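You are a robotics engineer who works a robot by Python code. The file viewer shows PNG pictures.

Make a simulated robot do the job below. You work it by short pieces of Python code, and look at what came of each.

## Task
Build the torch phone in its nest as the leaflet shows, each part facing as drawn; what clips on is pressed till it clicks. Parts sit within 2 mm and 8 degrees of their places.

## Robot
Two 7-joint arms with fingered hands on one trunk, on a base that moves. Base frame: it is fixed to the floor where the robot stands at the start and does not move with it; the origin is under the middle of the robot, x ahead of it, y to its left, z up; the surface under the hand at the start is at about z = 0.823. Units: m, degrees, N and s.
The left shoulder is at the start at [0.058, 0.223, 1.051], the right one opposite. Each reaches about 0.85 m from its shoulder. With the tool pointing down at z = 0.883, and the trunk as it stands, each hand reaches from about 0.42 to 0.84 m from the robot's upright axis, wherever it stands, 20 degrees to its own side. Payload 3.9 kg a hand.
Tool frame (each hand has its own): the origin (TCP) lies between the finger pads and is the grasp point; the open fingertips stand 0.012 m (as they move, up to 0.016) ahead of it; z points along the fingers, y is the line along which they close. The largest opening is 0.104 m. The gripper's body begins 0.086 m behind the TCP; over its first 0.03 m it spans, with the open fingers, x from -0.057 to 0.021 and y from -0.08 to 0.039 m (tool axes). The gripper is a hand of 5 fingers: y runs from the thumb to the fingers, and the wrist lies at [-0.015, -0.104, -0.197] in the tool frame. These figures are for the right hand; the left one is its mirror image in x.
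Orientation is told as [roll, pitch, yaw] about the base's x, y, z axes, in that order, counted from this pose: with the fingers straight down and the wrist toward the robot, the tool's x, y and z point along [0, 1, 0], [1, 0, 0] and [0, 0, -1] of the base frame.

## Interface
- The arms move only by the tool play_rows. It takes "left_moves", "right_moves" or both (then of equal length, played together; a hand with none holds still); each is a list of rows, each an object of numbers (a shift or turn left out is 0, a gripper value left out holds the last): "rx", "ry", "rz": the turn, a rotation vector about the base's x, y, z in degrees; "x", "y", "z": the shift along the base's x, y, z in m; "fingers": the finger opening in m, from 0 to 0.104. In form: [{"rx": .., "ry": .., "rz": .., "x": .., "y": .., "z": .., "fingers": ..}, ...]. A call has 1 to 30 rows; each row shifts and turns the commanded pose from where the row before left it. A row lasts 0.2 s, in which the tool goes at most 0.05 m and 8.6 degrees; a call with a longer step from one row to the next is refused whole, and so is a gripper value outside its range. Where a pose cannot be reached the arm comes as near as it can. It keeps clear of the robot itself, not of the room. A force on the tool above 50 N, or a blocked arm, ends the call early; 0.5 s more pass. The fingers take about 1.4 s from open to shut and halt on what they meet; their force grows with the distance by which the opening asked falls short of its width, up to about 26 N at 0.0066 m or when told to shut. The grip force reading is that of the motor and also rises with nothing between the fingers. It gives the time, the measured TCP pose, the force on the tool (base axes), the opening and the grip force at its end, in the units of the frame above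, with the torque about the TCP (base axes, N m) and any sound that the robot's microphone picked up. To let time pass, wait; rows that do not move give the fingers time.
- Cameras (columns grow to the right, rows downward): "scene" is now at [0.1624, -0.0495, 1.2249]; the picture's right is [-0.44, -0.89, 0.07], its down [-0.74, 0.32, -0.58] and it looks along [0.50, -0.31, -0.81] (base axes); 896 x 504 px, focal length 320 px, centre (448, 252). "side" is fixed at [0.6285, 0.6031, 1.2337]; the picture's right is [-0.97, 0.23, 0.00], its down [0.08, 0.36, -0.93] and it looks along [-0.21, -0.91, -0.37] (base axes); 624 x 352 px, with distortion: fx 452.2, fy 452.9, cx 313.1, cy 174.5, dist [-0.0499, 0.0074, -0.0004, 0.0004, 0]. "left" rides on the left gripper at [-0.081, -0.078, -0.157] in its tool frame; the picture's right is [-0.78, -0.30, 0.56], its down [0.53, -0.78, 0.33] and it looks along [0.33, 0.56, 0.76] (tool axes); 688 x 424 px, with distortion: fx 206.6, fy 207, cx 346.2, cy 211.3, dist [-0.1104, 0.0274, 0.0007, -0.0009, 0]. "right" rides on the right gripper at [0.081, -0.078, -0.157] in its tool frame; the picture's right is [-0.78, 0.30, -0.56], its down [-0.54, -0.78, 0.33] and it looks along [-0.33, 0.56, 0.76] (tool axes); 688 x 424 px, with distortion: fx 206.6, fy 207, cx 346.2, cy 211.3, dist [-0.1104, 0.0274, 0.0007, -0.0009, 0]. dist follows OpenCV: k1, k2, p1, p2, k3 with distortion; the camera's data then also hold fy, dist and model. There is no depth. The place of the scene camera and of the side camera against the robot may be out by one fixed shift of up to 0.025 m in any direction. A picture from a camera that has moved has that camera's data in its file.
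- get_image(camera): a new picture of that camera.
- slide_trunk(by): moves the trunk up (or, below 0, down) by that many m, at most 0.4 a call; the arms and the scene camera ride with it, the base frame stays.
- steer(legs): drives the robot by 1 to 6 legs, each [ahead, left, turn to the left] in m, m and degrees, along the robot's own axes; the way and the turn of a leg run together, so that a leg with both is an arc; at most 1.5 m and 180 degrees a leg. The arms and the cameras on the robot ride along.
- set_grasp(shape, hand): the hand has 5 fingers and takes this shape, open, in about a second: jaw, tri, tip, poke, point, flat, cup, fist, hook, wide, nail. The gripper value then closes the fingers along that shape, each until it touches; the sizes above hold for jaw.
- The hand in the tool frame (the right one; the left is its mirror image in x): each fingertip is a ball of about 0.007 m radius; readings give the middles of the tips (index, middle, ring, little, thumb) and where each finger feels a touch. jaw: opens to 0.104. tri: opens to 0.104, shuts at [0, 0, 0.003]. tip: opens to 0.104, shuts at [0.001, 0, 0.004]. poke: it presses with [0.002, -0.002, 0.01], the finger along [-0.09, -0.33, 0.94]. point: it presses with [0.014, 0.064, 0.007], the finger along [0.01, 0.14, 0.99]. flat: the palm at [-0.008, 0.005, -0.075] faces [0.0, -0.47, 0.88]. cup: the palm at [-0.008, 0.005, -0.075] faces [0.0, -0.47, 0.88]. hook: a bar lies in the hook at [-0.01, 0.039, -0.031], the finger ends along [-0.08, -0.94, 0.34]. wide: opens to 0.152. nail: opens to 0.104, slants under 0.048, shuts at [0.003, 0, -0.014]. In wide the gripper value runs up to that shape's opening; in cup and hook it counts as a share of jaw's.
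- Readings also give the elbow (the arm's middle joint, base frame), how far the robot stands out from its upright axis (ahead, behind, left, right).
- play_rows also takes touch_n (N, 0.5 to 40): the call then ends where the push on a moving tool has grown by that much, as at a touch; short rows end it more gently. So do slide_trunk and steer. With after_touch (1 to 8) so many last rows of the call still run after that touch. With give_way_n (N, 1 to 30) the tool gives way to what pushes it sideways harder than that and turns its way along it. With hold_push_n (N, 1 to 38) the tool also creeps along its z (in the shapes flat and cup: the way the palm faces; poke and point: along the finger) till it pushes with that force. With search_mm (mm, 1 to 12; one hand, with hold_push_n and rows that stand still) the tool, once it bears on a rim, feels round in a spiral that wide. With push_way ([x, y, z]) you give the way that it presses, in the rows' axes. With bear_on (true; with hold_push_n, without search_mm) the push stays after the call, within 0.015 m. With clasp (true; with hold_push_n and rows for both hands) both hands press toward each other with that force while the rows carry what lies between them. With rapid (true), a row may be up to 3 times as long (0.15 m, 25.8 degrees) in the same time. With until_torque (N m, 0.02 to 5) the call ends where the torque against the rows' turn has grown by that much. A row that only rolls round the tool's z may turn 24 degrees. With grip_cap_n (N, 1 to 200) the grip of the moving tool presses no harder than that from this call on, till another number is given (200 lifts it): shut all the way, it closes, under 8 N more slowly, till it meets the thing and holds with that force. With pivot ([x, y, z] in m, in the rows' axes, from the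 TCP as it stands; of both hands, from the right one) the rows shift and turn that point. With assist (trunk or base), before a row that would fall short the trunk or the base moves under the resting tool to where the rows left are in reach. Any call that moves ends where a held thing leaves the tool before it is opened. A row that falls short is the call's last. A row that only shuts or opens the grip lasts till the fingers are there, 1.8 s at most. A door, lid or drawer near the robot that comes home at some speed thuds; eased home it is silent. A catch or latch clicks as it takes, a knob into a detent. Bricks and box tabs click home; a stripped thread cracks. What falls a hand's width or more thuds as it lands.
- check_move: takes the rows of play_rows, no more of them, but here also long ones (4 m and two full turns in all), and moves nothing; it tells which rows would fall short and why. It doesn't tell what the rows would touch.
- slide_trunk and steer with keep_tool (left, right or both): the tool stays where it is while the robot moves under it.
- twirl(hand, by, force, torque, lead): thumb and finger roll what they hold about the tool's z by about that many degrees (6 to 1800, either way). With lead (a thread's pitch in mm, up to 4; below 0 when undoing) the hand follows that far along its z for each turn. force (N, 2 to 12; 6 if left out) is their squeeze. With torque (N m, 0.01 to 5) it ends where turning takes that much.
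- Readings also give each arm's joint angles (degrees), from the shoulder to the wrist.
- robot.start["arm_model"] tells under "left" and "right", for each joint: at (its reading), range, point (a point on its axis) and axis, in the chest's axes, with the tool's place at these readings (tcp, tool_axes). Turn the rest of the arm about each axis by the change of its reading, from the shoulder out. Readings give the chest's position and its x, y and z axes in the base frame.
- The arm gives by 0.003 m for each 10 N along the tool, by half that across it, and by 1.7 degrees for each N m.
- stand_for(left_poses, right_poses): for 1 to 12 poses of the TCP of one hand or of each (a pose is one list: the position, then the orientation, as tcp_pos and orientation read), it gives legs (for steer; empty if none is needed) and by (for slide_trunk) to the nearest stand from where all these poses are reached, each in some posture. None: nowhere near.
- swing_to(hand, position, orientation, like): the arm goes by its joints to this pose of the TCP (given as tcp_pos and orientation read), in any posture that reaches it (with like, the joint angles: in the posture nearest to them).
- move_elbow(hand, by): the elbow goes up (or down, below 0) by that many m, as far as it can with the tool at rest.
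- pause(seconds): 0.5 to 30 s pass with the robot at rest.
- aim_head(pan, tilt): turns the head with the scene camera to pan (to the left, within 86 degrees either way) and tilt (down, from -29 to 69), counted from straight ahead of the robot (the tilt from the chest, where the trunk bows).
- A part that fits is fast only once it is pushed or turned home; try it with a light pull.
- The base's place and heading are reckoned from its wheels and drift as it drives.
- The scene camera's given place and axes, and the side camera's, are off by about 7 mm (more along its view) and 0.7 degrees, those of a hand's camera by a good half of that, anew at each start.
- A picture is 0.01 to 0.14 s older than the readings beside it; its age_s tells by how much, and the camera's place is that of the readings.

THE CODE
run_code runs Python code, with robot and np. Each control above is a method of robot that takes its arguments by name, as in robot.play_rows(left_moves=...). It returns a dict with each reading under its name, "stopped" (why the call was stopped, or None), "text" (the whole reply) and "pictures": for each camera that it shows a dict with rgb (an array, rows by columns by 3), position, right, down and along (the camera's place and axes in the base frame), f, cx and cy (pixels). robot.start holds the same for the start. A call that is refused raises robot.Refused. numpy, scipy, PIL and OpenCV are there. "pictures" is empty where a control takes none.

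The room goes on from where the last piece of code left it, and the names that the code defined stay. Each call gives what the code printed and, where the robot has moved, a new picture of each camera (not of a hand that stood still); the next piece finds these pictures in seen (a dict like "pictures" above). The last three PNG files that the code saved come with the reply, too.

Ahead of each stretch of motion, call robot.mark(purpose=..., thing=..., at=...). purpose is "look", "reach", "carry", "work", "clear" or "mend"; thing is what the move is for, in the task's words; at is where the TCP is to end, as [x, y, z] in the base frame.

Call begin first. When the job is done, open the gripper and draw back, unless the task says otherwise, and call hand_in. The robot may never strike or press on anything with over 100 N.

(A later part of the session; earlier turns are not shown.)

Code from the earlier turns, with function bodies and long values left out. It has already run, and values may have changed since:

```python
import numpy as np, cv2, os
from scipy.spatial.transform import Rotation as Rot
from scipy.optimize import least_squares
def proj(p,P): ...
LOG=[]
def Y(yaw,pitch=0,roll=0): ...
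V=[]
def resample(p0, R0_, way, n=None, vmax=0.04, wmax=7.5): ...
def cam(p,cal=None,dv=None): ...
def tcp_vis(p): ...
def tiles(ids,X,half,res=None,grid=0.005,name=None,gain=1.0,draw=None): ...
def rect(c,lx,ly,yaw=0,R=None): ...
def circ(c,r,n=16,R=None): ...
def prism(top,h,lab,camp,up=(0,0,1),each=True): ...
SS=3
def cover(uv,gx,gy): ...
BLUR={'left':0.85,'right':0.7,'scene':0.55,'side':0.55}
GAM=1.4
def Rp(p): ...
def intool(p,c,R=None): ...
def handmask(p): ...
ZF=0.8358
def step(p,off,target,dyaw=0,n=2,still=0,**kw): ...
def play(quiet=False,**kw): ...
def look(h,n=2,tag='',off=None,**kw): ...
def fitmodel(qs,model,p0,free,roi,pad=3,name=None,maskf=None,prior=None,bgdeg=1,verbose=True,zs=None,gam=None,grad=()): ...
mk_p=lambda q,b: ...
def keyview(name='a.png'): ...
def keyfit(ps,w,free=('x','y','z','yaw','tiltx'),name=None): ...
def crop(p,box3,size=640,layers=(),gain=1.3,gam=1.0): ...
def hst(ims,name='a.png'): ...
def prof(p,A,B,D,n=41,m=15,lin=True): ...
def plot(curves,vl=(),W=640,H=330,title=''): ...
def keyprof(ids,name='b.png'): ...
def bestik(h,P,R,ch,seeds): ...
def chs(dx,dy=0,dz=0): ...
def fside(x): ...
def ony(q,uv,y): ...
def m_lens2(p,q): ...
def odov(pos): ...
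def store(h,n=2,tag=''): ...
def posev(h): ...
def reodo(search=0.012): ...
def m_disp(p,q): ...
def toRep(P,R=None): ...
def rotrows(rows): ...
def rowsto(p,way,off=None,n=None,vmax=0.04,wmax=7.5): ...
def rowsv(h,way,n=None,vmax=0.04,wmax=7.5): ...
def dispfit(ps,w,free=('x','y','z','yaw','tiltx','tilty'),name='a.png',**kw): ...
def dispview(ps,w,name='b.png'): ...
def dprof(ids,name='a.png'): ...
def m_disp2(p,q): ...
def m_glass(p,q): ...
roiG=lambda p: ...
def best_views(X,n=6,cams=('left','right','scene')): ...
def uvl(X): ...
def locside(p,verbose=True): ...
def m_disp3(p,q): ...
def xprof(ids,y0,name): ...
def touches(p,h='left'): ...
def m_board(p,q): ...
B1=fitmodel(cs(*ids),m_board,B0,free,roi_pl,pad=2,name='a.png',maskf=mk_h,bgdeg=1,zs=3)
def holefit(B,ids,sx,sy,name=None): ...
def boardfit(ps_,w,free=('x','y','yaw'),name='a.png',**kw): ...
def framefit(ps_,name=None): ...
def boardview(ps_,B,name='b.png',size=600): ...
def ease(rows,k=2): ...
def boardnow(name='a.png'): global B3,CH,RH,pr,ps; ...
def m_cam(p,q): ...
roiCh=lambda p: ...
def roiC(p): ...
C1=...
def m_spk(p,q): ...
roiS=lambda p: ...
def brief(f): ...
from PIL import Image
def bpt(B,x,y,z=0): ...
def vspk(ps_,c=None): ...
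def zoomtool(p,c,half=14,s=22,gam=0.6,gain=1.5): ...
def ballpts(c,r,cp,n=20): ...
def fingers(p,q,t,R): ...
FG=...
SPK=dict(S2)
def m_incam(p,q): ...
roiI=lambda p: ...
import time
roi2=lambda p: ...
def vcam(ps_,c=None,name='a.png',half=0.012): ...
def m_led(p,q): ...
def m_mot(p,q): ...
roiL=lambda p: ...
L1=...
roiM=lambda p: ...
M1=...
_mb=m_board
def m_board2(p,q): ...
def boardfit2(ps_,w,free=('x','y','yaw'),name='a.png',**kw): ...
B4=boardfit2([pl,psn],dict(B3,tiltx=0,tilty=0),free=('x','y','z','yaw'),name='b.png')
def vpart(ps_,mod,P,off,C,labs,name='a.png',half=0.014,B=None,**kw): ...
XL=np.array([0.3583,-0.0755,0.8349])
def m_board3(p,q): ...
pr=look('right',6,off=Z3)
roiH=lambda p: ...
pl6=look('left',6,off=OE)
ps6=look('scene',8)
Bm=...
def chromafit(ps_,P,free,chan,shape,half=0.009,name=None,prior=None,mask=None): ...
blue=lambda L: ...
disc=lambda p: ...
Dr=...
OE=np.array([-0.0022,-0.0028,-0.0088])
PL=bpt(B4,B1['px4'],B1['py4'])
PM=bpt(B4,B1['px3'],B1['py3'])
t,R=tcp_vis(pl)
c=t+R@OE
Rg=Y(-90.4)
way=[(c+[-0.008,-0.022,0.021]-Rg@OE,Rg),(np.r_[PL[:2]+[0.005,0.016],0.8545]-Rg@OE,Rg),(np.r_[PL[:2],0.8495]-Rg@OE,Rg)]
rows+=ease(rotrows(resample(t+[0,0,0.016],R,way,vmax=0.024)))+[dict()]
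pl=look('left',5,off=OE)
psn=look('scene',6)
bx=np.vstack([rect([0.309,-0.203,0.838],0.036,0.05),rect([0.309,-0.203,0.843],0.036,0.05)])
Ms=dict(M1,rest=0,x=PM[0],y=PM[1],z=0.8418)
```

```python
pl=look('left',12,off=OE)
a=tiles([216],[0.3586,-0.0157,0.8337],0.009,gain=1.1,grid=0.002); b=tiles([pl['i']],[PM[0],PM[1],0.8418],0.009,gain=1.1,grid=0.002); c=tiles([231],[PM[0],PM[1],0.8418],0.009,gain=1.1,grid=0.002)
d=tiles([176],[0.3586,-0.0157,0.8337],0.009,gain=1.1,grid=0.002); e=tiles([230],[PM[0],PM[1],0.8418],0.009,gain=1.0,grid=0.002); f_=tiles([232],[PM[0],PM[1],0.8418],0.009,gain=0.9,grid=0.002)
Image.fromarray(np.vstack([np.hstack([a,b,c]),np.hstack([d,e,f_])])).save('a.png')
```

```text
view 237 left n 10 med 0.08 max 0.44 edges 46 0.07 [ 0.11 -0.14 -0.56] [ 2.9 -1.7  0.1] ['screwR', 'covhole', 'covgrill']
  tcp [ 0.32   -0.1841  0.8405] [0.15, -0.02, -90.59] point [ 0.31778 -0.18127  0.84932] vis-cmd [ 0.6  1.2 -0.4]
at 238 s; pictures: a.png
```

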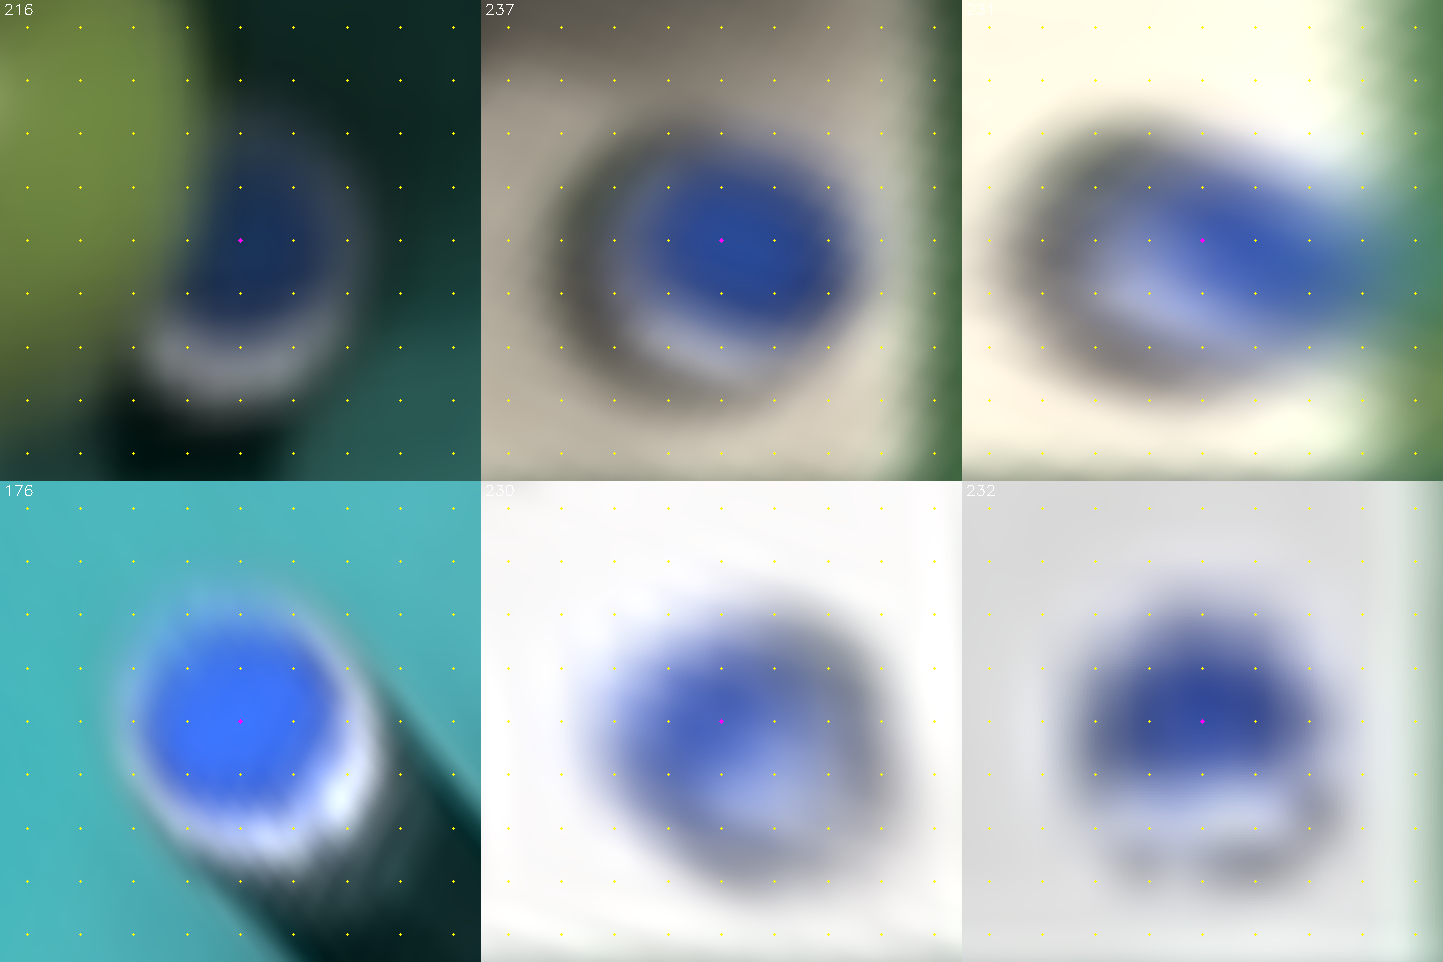

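```python
for i in (200,190,176,57,207,201,205,216):
    q=cam(V[i]); print(i,V[i]['cam'],np.round(q['position']-[0.3586,-0.0157,0.8335],3),np.round(proj(q,np.array([[0.3586,-0.0157,0.8335]]))[0]))
print([ (a[1],a[2],a[0],a[3]) for a in best_views(np.array([0.3586,-0.0157,0.8335]),60) if a[2]=='left' and a[1]<216])
```

```text
200 left [-0.151  0.138  0.163] [292. 235.]
190 left [-0.15   0.139  0.163] [292. 234.]
176 right [-0.132 -0.114  0.152] [161.  80.]
57 right [-0.126 -0.095  0.144] [179.  68.]
207 left [-0.135 -0.107  0.154] [371. 619.]
201 left [-0.133 -0.106  0.161] [378. 585.]
205 left [-0.136 -0.108  0.158] [373. 607.]
216 left [-0.107  0.028  0.154] [347. 253.]
[(67, 'left', 0.92, [415, 383]), (65, 'left', 0.92, [415, 383]), (63, 'left', 0.92, [415, 383]), (62, 'left', 0.92, [415, 383]), (60, 'left', 0.92, [415, 383]), (58, 'left', 0.92, [415, 383]), (53, 'left', 0.92, [415, 383]), (47, 'left', 0.92, [415, 384]), (45, 'left', 0.92, [414, 384]), (35, 'left', 0.92, [415, 384]), (9, 'left', 0.83, [361, 262]), (185, 'left', 0.79, [281, 230]), (187, 'left', 0.78, [281, 230]), (182, 'left', 0.77, [286, 231]), (200, 'left', 0.75, [292, 235]), (190, 'left', 0.74, [292, 234]), (181, 'left', 0.73, [294, 231]), (180, 'left', 0.73, [294, 231]), (173, 'left', 0.73, [294, 231]), (166, 'left', 0.73, [294, 232]), (158, 'left', 0.73, [294, 232]), (25, 'left', 0.71, [346, 207]), (11, 'left', 0.7, [378, 149]), (7, 'left', 0.66, [288, 335]), (21, 'left', 0.6, [320, 149]), (18, 'left', 0.6, [319, 148]), (13, 'left', 0.59, [325, 152]), (142, 'left', 0.57, [227, 298]), (154, 'left', 0.56, [253, 302]), (152, 'left', 0.56, [226, 295]), (151, 'left', 0.56, [226, 292]), (150, 'left', 0.56, [228, 292]), (147, 'left', 0.56, [225, 289]), (144, 'left', 0.56, [228, 293]), (140, 'left', 0.56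, [226, 293]), (139, 'left', 0.56, [225, 292]), (138, 'left', 0.56, [223, 292]), (23, 'left', 0.56, [333, 160])]
at 238 s; pictures: none, as the robot has not moved
```

```python
tiles([67,9,25,11,21,13,176,57,198],[0.3586,-0.0157,0.8337],0.009,gain=1.2,grid=0.002,name='a.png',res=0.00005)
for i in (67,9,25,11,21,13,176,57,198):
    q=cam(V[i]); d=np.array([0.3586,-0.0157,0.8335])-q['position']; print(i,np.round(d[:2]/-d[2],2))
```

```text
67 [0.07 0.46]
9 [0.6  0.09]
25 [ 0.44 -0.76]
11 [ 0.55 -0.83]
21 [ 0.47 -1.41]
13 [ 0.45 -1.32]
176 [0.87 0.75]
57 [0.87 0.66]
198 [0.56 0.42]
at 238 s; pictures: a.png
```

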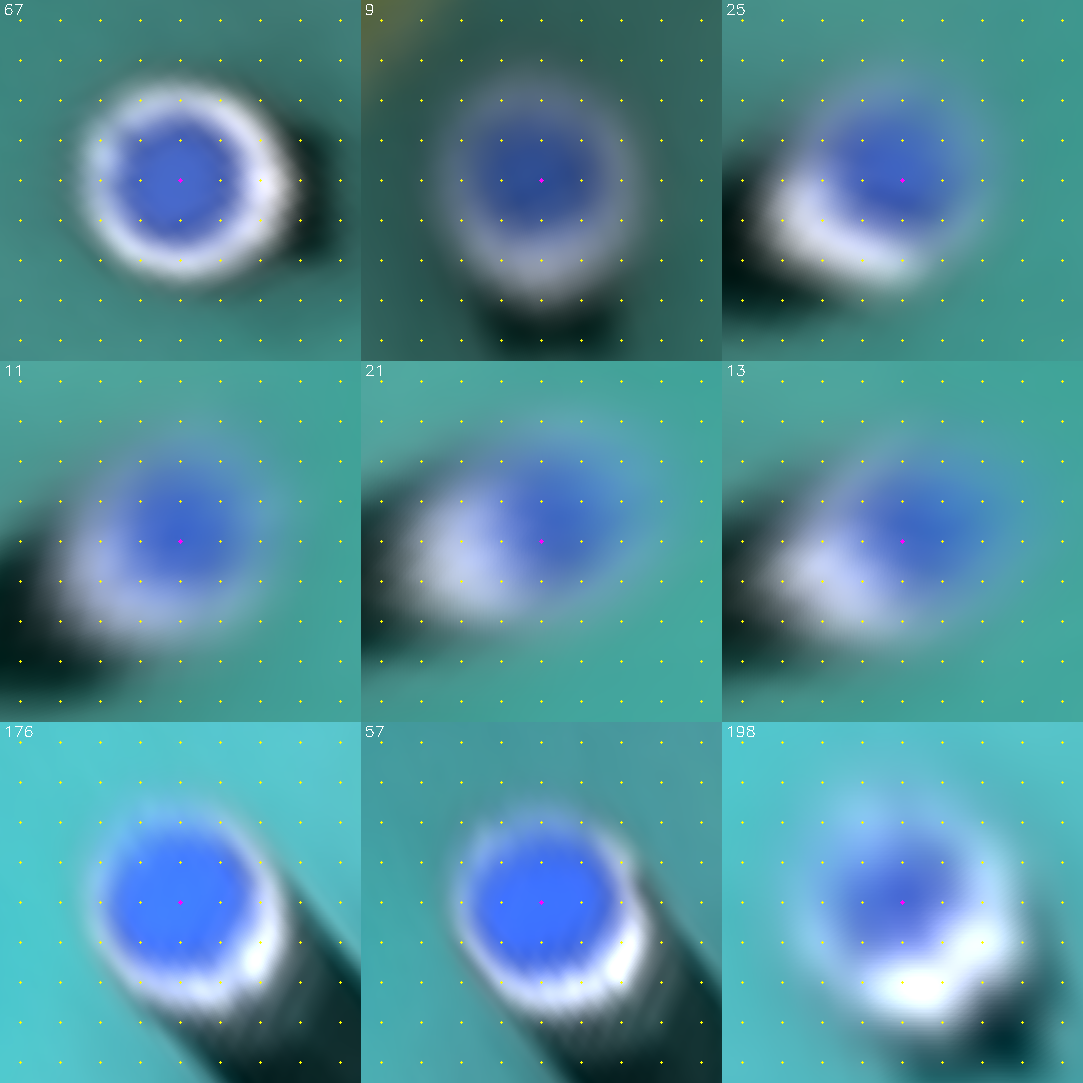

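```python
def gray(q):
    q=dict(q); g=q['rgbf']@np.array([0.299,0.587,0.114]); q['rgbf']=np.repeat(g[...,None],3,2).astype(np.float32); return q
def m_mot2(p,q,c=None,hh=None):
    c=np.array([p['x'],p['y'],p['z']]) if c is None else c; R=Rp({'tiltx':p['tiltxm'],'tilty':p['tiltym']}); up=R[:,2]
    L=[('mf',np.vstack([circ(c-up*0.0007,p['r'],16,R=R),circ(c-up*p['h'],p['r'],16,R=R)]),p.get('clipm'))]
    L+=[('mr',np.vstack([circ(c-up*0.0007,p['r'],16,R=R),circ(c,p['r']-0.0006,16,R=R)]),None),('mu',circ(c,p['ri'],16,R=R),None)]
    return L
def m_rest(p,q): return prism(rect([p['rx'],p['ry'],p['rz']],p['rl'],p['rl'],-0.4),p['rz']-0.8236,'r',q['position'])+m_mot2(p,q)
t0=time.time()
MR=dict(x=0.3586,y=-0.0157,z=0.8338,r=0.0047,ri=0.0036,h=0.0035,rx=0.3583,ry=-0.0160,rz=0.8303,rl=0.0069,tiltxm=0,tiltym=0,blur=1.0)
MR=fitmodel([gray(cam(V[i])) for i in(67,25,11,21,176,57)],m_rest,MR,['x','y','z','r','ri','rx','ry'],roiM,pad=1,name='b.png',grad=('mr',))
print(time.time()-t0)
qs=[]
for i in (237,231,230,232):
    q=gray(cam(V[i])); Bq=dict(B4,mdx=0,mdy=0,mh=0.004,mri=0.0036,tiltxm=0,tiltym=0)
    mk=lambda q,b:(handmask(q)[b[1]:b[3],b[0]:b[2]]>0) if q['cam'] in('left','right') else np.zeros((b[3]-b[1],b[2]-b[0]),bool)
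    Bq=fitmodel([q],m_board3,Bq,['x','y'],lambda p:rect(bpt(p,-0.013,0.028,0.002),0.02,0.04,p['yaw']),pad=0,bgdeg=0,grad=('w',),maskf=mk)
    q['position']=q['position']-[Bq['x']-B4['x'],Bq['y']-B4['y'],0]; qs.append(q)
print(time.time()-t0)
```

```text
x=358.62(0.03) y=-15.70(0.03) z=833.60(0.05) r=4.70(0.03) ri=3.88(0.04) rx=358.58(0.05) ry=-15.79(0.04) rms 6.4
4.946715354919434
x=316.20(0.08) y=-235.20(0.09) rms 12.6
x=316.26(0.07) y=-236.62(0.17) rms 15.9
x=316.76(0.09) y=-233.96(0.14) rms 15.2
x=316.43(0.12) y=-235.19(0.08) rms 10.3
10.59786319732666
at 238 s; pictures: b.png
```

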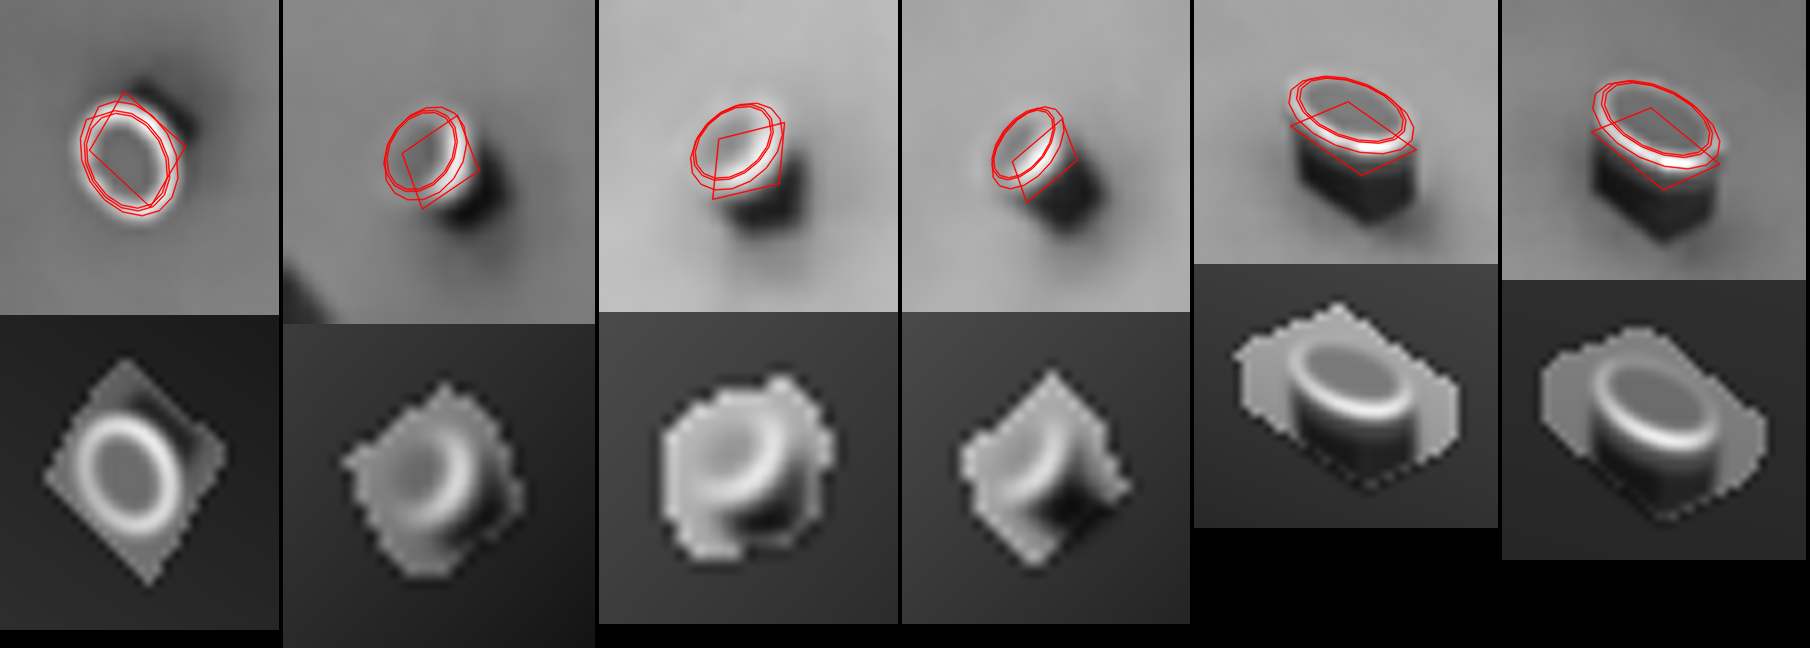

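```python
t0=time.time()
mkb=lambda q,b:((handmask(q)[b[1]:b[3],b[0]:b[2]]>0) if q['cam'] in('left','right') else np.zeros((b[3]-b[1],b[2]-b[0]),bool))
def bptR(B,x,y,z=0): return np.array([B['x'],B['y'],B['z']])+Rp(B)@[x,y,z]
def m_board4(p,q):
    L=_mb(p,q); tl=dict(tiltx=p['tiltx'],tilty=p['tilty'])
    c=bptR(p,p['px1'],p['py1'],0.0039); Sx=dict(SPK,x=c[0],y=c[1],z=c[2],**tl)
    c=bptR(p,p['px2'],p['py2'],0.0051); Cx=dict(C1,rest=0,l=0.0082,h=0.0038,hb=0.0013,x=c[0],y=c[1],z=c[2],yaw=p['yaw'],**tl)
    c=bptR(p,p['px3']+p['mdx'],p['py3']+p['mdy'],p['mh'])
    return L+[('k'+l[0],)+l[1:] for l in m_spk(Sx,q)]+[('c'+l[0],)+l[1:] for l in m_cam(Cx,q)]+m_mot2(dict(r=0.0047,ri=0.0038,h=p['mh']-p['hh'],tiltxm=p['tiltxm'],tiltym=p['tiltym']),q,c)
Bq=dict(B4,mdx=0,mdy=0,mh=0.0038,tiltxm=0,tiltym=0,tiltx=0,tilty=0)
roiB=lambda p:rect(bpt(p,0,0.0,0.001),0.041,0.112,p['yaw'])
Bq=fitmodel([cam(V[i]) for i in(231,230,232)],m_board4,Bq,['x','y','z','tiltx','tilty','yaw'],roiB,pad=0,bgdeg=0,grad=('w',),maskf=mkb,name='a.png',zs=9)
print(time.time()-t0)
```

```text
x=316.19(0.04) y=-235.45(0.03) z=837.89(0.06) tiltx=0.57(0.09) tilty=0.65(0.17) yaw=-0.27(0.07) rms 13.0
14.921119689941406
at 238 s; pictures: a.png
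```

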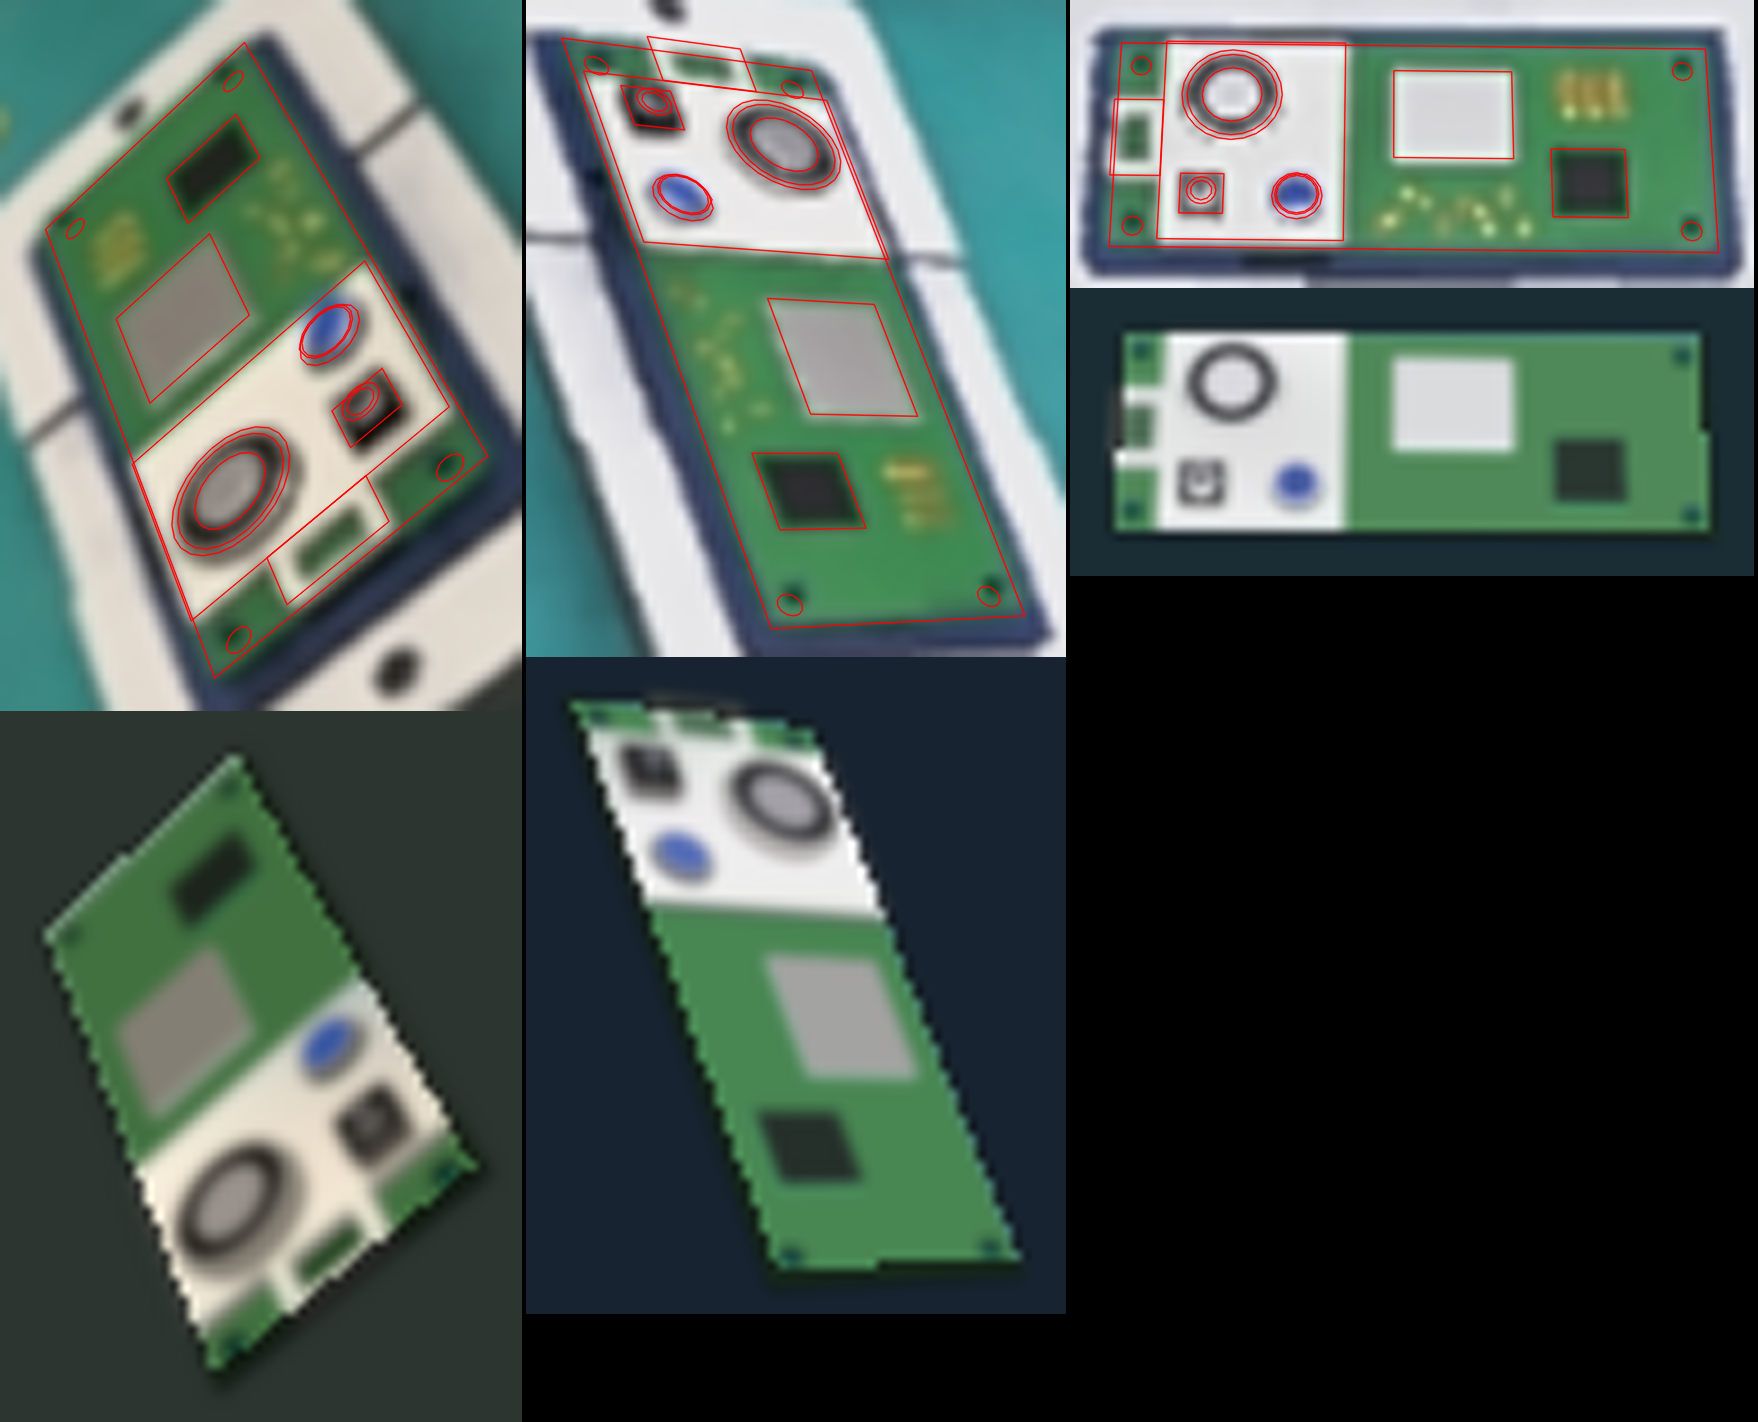

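```python
def m_pk(p,q):
    top=circ([p['px'],p['py'],p['pz']],p['pr'],20)
    c=np.array([p['px']+p['dx'],p['py']+p['dy'],p['pz']+p['dz']])
    L=[('pw',top,None)]
    R=Rp({'tiltx':p['tiltxm'],'tilty':p['tiltym']}); up=R[:,2]
    lo=circ(c-up*0.0007,0.0047,16,R=R); lo=lo-up*((lo[:,2]-p['pz'])/up[2]).clip(0,0.0026)[:,None]
    L+=[('mf',np.vstack([circ(c-up*0.0007,0.0047,16,R=R),lo]),None),('mr',np.vstack([circ(c-up*0.0007,0.0047,16,R=R),circ(c,0.0041,16,R=R)]),None),('mu',circ(c,0.00385,16,R=R),None)]
    return L
c=bptR(Bq,Bq['px3'],Bq['py3'],Bq['hh']); print(c)
roiP=lambda p:circ([p['px'],p['py'],p['pz']+0.0005],0.0072,12)
for ids in [(237,231,230,232),(237,230,232,236)]:
  for tx,ty in[(0,0),(-10,6),(10,0)]:
    K=dict(px=c[0],py=c[1],pz=c[2]+0.0003,pr=0.00517,dx=0,dy=0,dz=0.0015,tiltxm=tx,tiltym=ty,blur=1.0)
    K=fitmodel([gray(cam(V[i])) for i in ids],m_pk,K,['px','py','pz','dx','dy','dz','tiltxm','tiltym'],roiP,pad=0,bgdeg=2,grad=('mr',),name='a.png' if tx==0 and ids[1]==231 else None,prior={'px':(c[0],0.0003),'py':(c[1],0.0003),'pz':(c[2]+0.0003,0.0004)})
```

```text
[ 0.30400437 -0.2132033   0.84039198]
px=303.64(0.15) py=-212.89(0.14) pz=840.22(0.16) dx=-0.33(0.19) dy=-0.34(0.17) dz=2.77(0.21) tiltxm=-5.20(1.80) tiltym=15.69(1.62) rms 7.8
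px=303.63(0.15) py=-212.89(0.14) pz=840.24(0.15) dx=-0.31(0.19) dy=-0.35(0.17) dz=2.74(0.21) tiltxm=-5.47(1.72) tiltym=15.87(1.59) rms 7.8
px=303.19(0.14) py=-213.32(0.15) pz=840.43(0.24) dx=0.39(0.16) dy=0.43(0.14) dz=2.15(0.28) tiltxm=-0.03(1.95) tiltym=10.80(2.00) rms 9.1
px=303.61(0.15) py=-212.80(0.13) pz=839.95(0.23) dx=-0.06(0.17) dy=-0.27(0.16) dz=2.48(0.26) tiltxm=-4.04(1.84) tiltym=13.47(2.31) rms 8.9
px=303.57(0.13) py=-212.72(0.15) pz=840.41(0.21) dx=0.39(0.13) dy=-0.81(0.19) dz=1.38(0.26) tiltxm=-10.77(2.43) tiltym=16.52(2.51) rms 9.0
px=303.47(0.16) py=-212.96(0.13) pz=839.88(0.34) dx=0.43(0.20) dy=0.17(0.12) dz=2.19(0.38) tiltxm=-1.68(1.94) tiltym=9.83(2.19) rms 9.2
at 238 s; pictures: a.png
```

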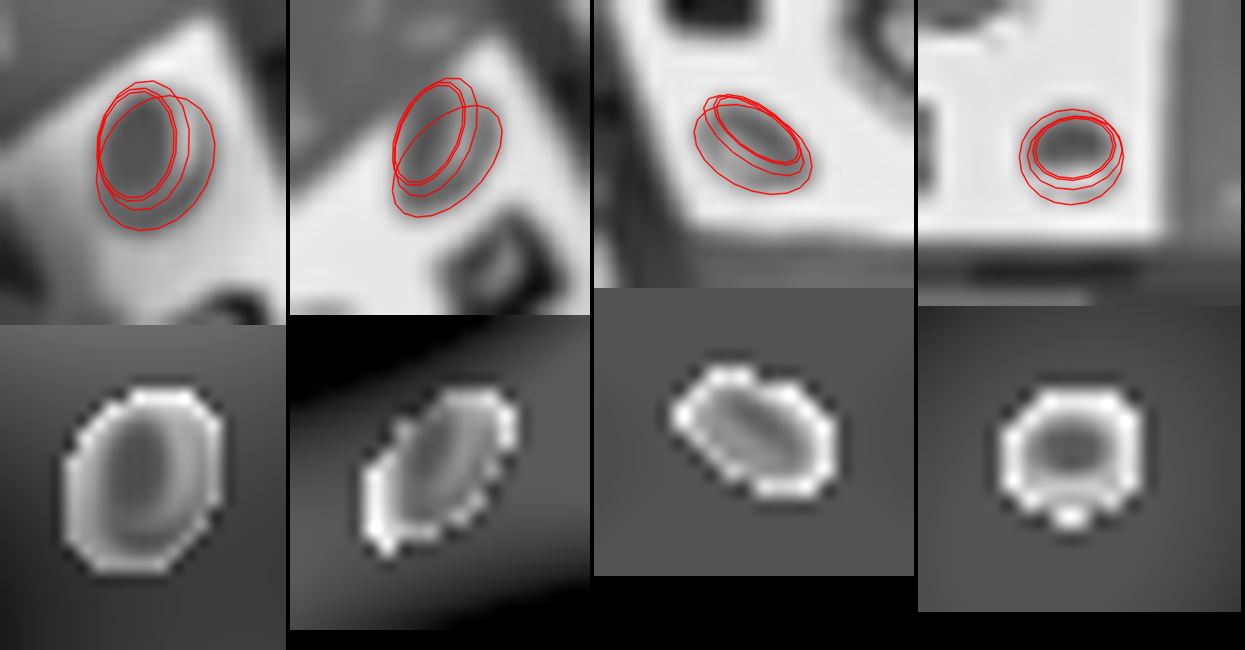

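```python
for ids in [(25,21,196,198),(11,13,194,95),(9,25,217,13)]:
    K2=fitmodel([gray(cam(V[i])) for i in ids],m_rest,dict(MR),['x','y','z','tiltxm','tiltym'],roiM,pad=1,grad=('mr',),bgdeg=2,name='a.png' if ids[0]==25 else None)
sd=locside(store('side',12))
bx=np.vstack([rect([0.315,-0.2,0.838],0.05,0.056),rect([0.315,-0.2,0.85],0.05,0.056)])
for i in range(len(V)-14,len(V)): print(i,V[i]['cam'])
```

```text
x=359.06(0.10) y=-15.61(0.12) z=833.34(0.15) tiltxm=0.59(2.70) tiltym=-5.62(2.52) rms 7.8
x=358.88(0.09) y=-15.44(0.12) z=833.93(0.16) tiltxm=1.43(2.58) tiltym=-4.52(2.54) rms 8.0
x=358.79(0.09) y=-15.27(0.10) z=834.62(0.18) tiltxm=-8.50(3.01) tiltym=-6.56(2.71) rms 7.2
view 238 side n 1 med 0.07 max 0.07 edges 61 0.16 [-0.43  0.32  0.1 ] [8.5 3.5 4.3] ['spudL']
225 left
226 scene
227 left
228 left
229 scene
230 right
231 left
232 scene
233 left
234 scene
235 left
236 scene
237 left
238 side
at 238 s; pictures: a.png
```

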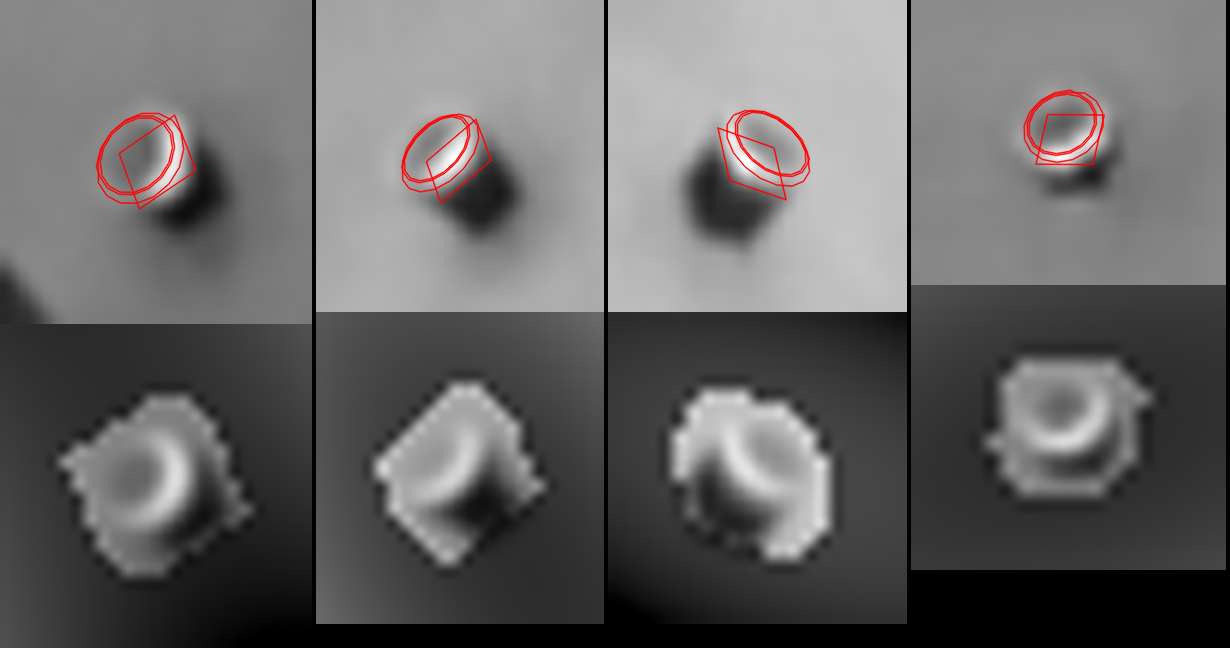

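```python
tL,RL=tcp_vis(pl); B4.update(x=0.3162,y=-0.2353,z=0.8383,yaw=-0.3)
def m_inled(p,q):
    t,R=tL,RL; w=t+R@[p['cx_'],p['cy_'],p['cz_']]; Rm=R@np.diag([1,-1,-1.])@Rp(p); e=Rot.from_matrix(Rm).as_euler('xyz',degrees=True)
    X=dict(rest=0,x=w[0],y=w[1],z=w[2],tiltx=e[0],tilty=e[1],yaw=e[2],lx=0.010,ly=0.006,h=0.0046)
    B=dict(B4,x=p['bx'],y=p['by'])
    L=[('fr',rect([0.3172,-0.2349,ZF],0.0525,0.1245,-0.4),None)]+[l for l in m_board2(B,q) if l[0] in('g','gs','w','ws','gf') or l[0][0] in 'k' or l[0] in('cb','cbs','cc','ccs','cd')]
    L+=[('y'+('t' if l[0] in 'bw' else 's'),)+l[1:] for l in m_led(X,q)]
    return L+fingers(p,q,t,R)
PE=dict(FG,ix=-0.0046,iy=0.0045,iz=-0.0133,tx=-0.0035,ty=-0.011,tz=-0.0149,ri_=0.0066,rt_=0.0075,idz=-0.001,tdz=0.,cx_=OE[0],cy_=OE[1],cz_=OE[2],yaw=0,tiltx=0,tilty=0,blur=1.0,bx=B4['x'],by=B4['y'])
roiE=lambda p:np.vstack([rect([0.312,-0.1835,0.8405],0.018,0.018),rect([0.316,-0.1815,0.851],0.012,0.014)])
pri={k:(PE[k],0.0007) for k in('ix','iy','tx','ty')}; pri.update(cy_=(-0.0029,0.0005),bx=(B4['x'],0.0002),by=(B4['y'],0.0002))
E1=fitmodel([cam(pl)],m_inled,PE,['cx_','cy_','ix','iy','tx','ty','bx','by'],roiE,pad=0,name='a.png',prior=pri,bgdeg=0,grad=('w','fi','ft'))
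E2=fitmodel([cam(psn)],m_inled,PE,['cx_','cy_','ix','iy','tx','ty','bx','by'],roiE,pad=1,name='b.png',prior=pri,bgdeg=0,grad=('w',))
print([ (r.get('left_touch')[0],r.get('left_touch')[4]) for r in LOG[-3:] if r.get('left_touch')])
```

```text
cx_=-2.20(0.25) cy_=-3.01(0.31) ix=-8.30(0.30) iy=3.29(0.31) tx=-3.29(0.24) ty=-9.63(0.25) bx=316.09(0.07) by=-235.22(0.06) rms 4.5
cx_=2.79(1.40) cy_=-2.89(0.74) ix=-3.79(0.66) iy=4.58(0.58) tx=-3.69(0.68) ty=-11.73(0.62) bx=316.30(0.19) by=-235.32(0.09) rms 7.8
[([0.0, 0.0001, -0.0064], [0.0007, -0.0058, -0.0088]), ([0.0002, -0.0004, -0.0077], [0.001, -0.0058, -0.0068])]
at 238 s; pictures: a.png, b.png
```

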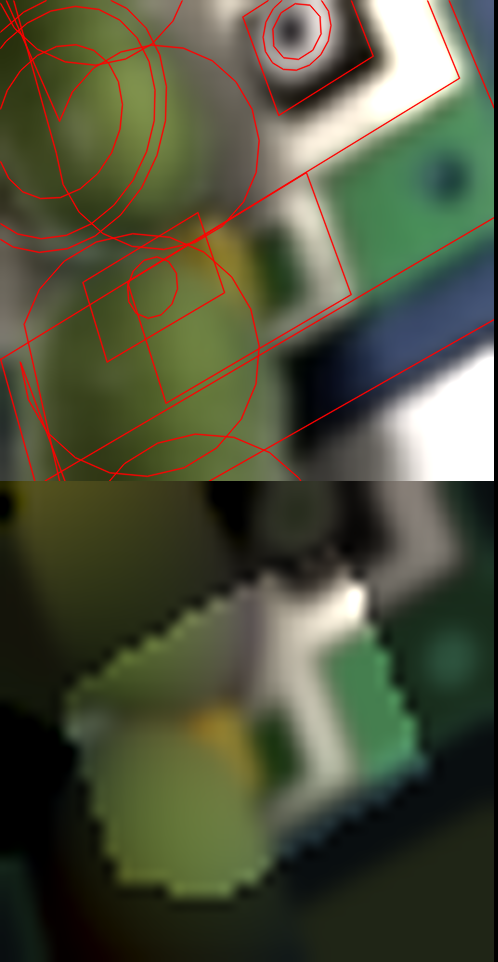

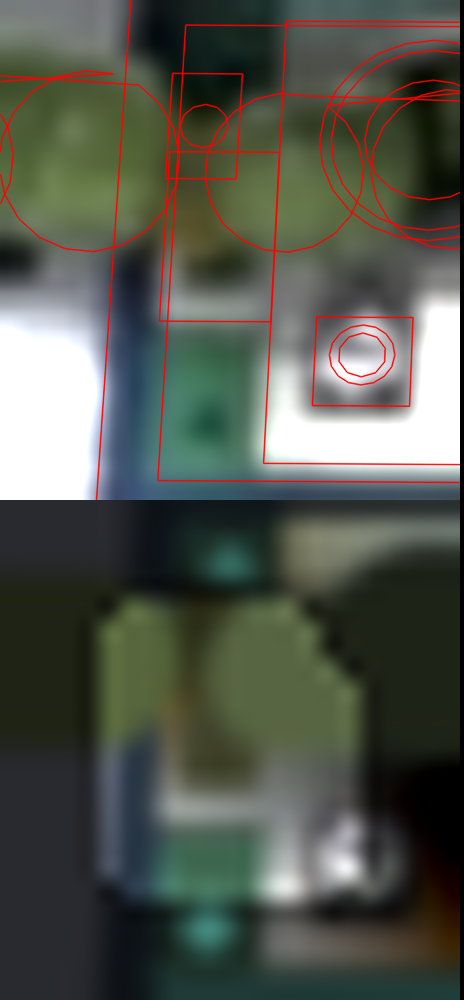

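```python
OE=np.array([-0.0022,-0.0029,-0.0088]); OB=OE+[0,0,0.0046]
PL=bpt(B4,B1['px4'],B1['py4']); PM=bpt(B4,B1['px3'],B1['py3']); print(PL)
Rt=Rot.from_rotvec(np.radians([-6,-5,0])).as_matrix()@Y(-90.3)
rows=rowsto(pl,[([PL[0]+0.0006,PL[1]-0.0005,0.8421],Rt)],off=OB,n=3)+[dict()]*2
r=play(left_moves=rows)
pl=look('left',5,off=OB); psn=look('scene',6)
vpart([pl,psn],m_led,L1,OE,PL,('b','bs0','bs1','bs2','bs3'),lx=0.010,ly=0.006,h=0.0046)
```

```text
[ 0.3166054  -0.18226929  0.8383    ]
t=238.8 stopped=None
 left pos [0.3149, -0.1824, 0.8381] ori [4.7, -5.8, -90.0] F [0.4, 0.3, -0.4] meanF [0.03, -0.25, -0.52] gap 0.0002 grip 3.0
   tips [-0.0038, 0.005, -0.013] [-0.0021, -0.0109, -0.0154] touch [[0.0, -0.0002, -0.0063], None, None, None, [0.0014, -0.0055, -0.0072]]
view 239 left n 9 med 0.14 max 0.30 edges 46 0.08 [-0.01 -0.2  -0.58] [ 3.4 -1.3 -1. ] ['screwR', 'covhole', 'covgrill']
  tcp [ 0.3184 -0.187   0.8387] [4.92, -5.75, -90.48] point [ 0.31588 -0.18367  0.84242] vis-cmd [-0.7  0.3 -0.1]
view 240 scene n 31 med 0.06 max 0.37 edges 63 0.11 [-0.06  0.05 -0.6 ] [2.9 1.1 0.2] ['screwR', 'covhole', 'simY', 'sd']
at 239 s; pictures: scene, left, side, a.png
```

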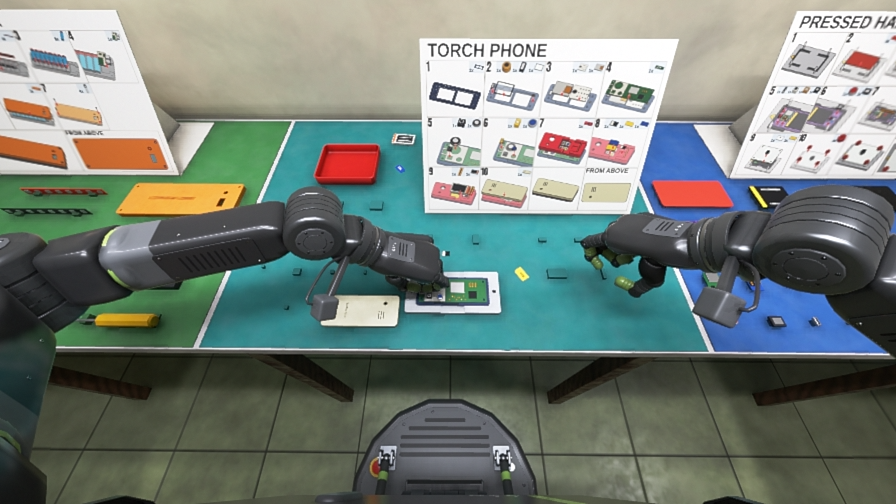

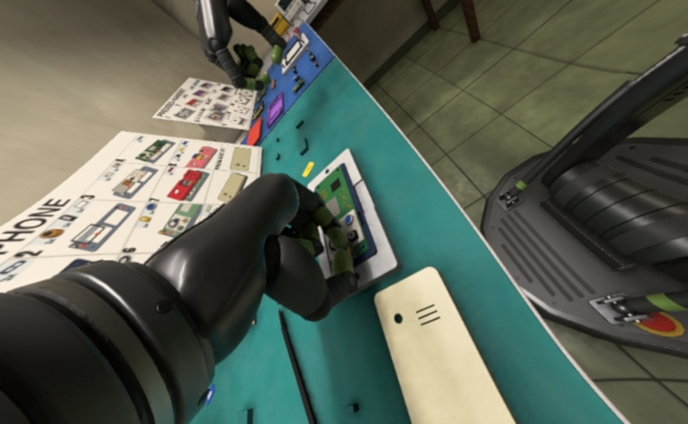

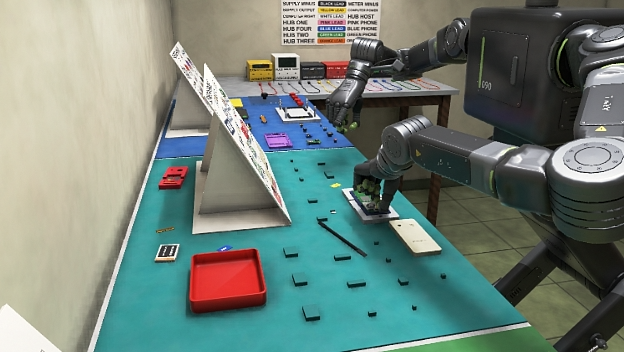

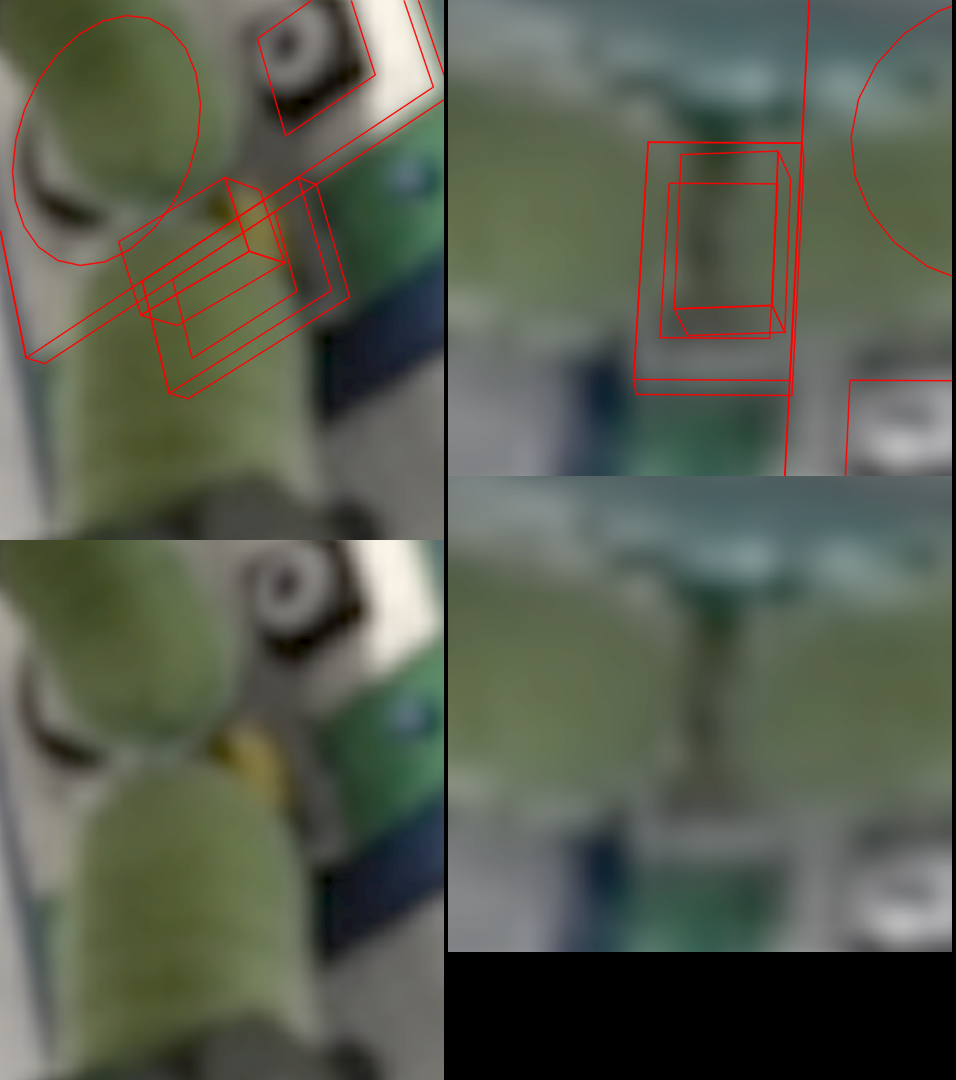

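```python
r=play(left_moves=[dict(x=0.0012,y=0.0005,z=-0.0004),dict(z=-0.0004),dict(),dict()])
pl=look('left',5,off=OB); psn=look('scene',6)
vpart([pl,psn],m_led,L1,OE,PL,('b','bs0','bs1','bs2','bs3'),lx=0.010,ly=0.006,h=0.0046)
```

```text
t=239.7 stopped=None
 left pos [0.3155, -0.1826, 0.8367] ori [4.6, -5.8, -90.1] F [0.0, -0.2, -0.8] meanF [0.06, -0.1, -0.35] gap 0.0002 grip 2.9
   tips [-0.0038, 0.005, -0.013] [-0.0021, -0.0109, -0.0154] touch [[0.0003, -0.0007, -0.0067], None, None, None, [0.001, -0.0063, -0.0067]]
view 241 left n 8 med 0.12 max 0.29 edges 46 0.08 [ 0.01 -0.04 -0.49] [ 3.6 -2.1 -0.1] ['screwR', 'covhole', 'covgrill']
  tcp [ 0.3202 -0.1864  0.8372] [4.85, -5.74, -90.5] point [ 0.31769 -0.18308  0.84092] vis-cmd [-0.1  0.4 -0.8]
view 242 scene n 31 med 0.06 max 0.37 edges 63 0.11 [-0.05  0.05 -0.6 ] [3.1 1.1 0.2] ['screwR', 'covhole', 'simY', 'sd']
at 240 s; pictures: scene, side, a.png
```

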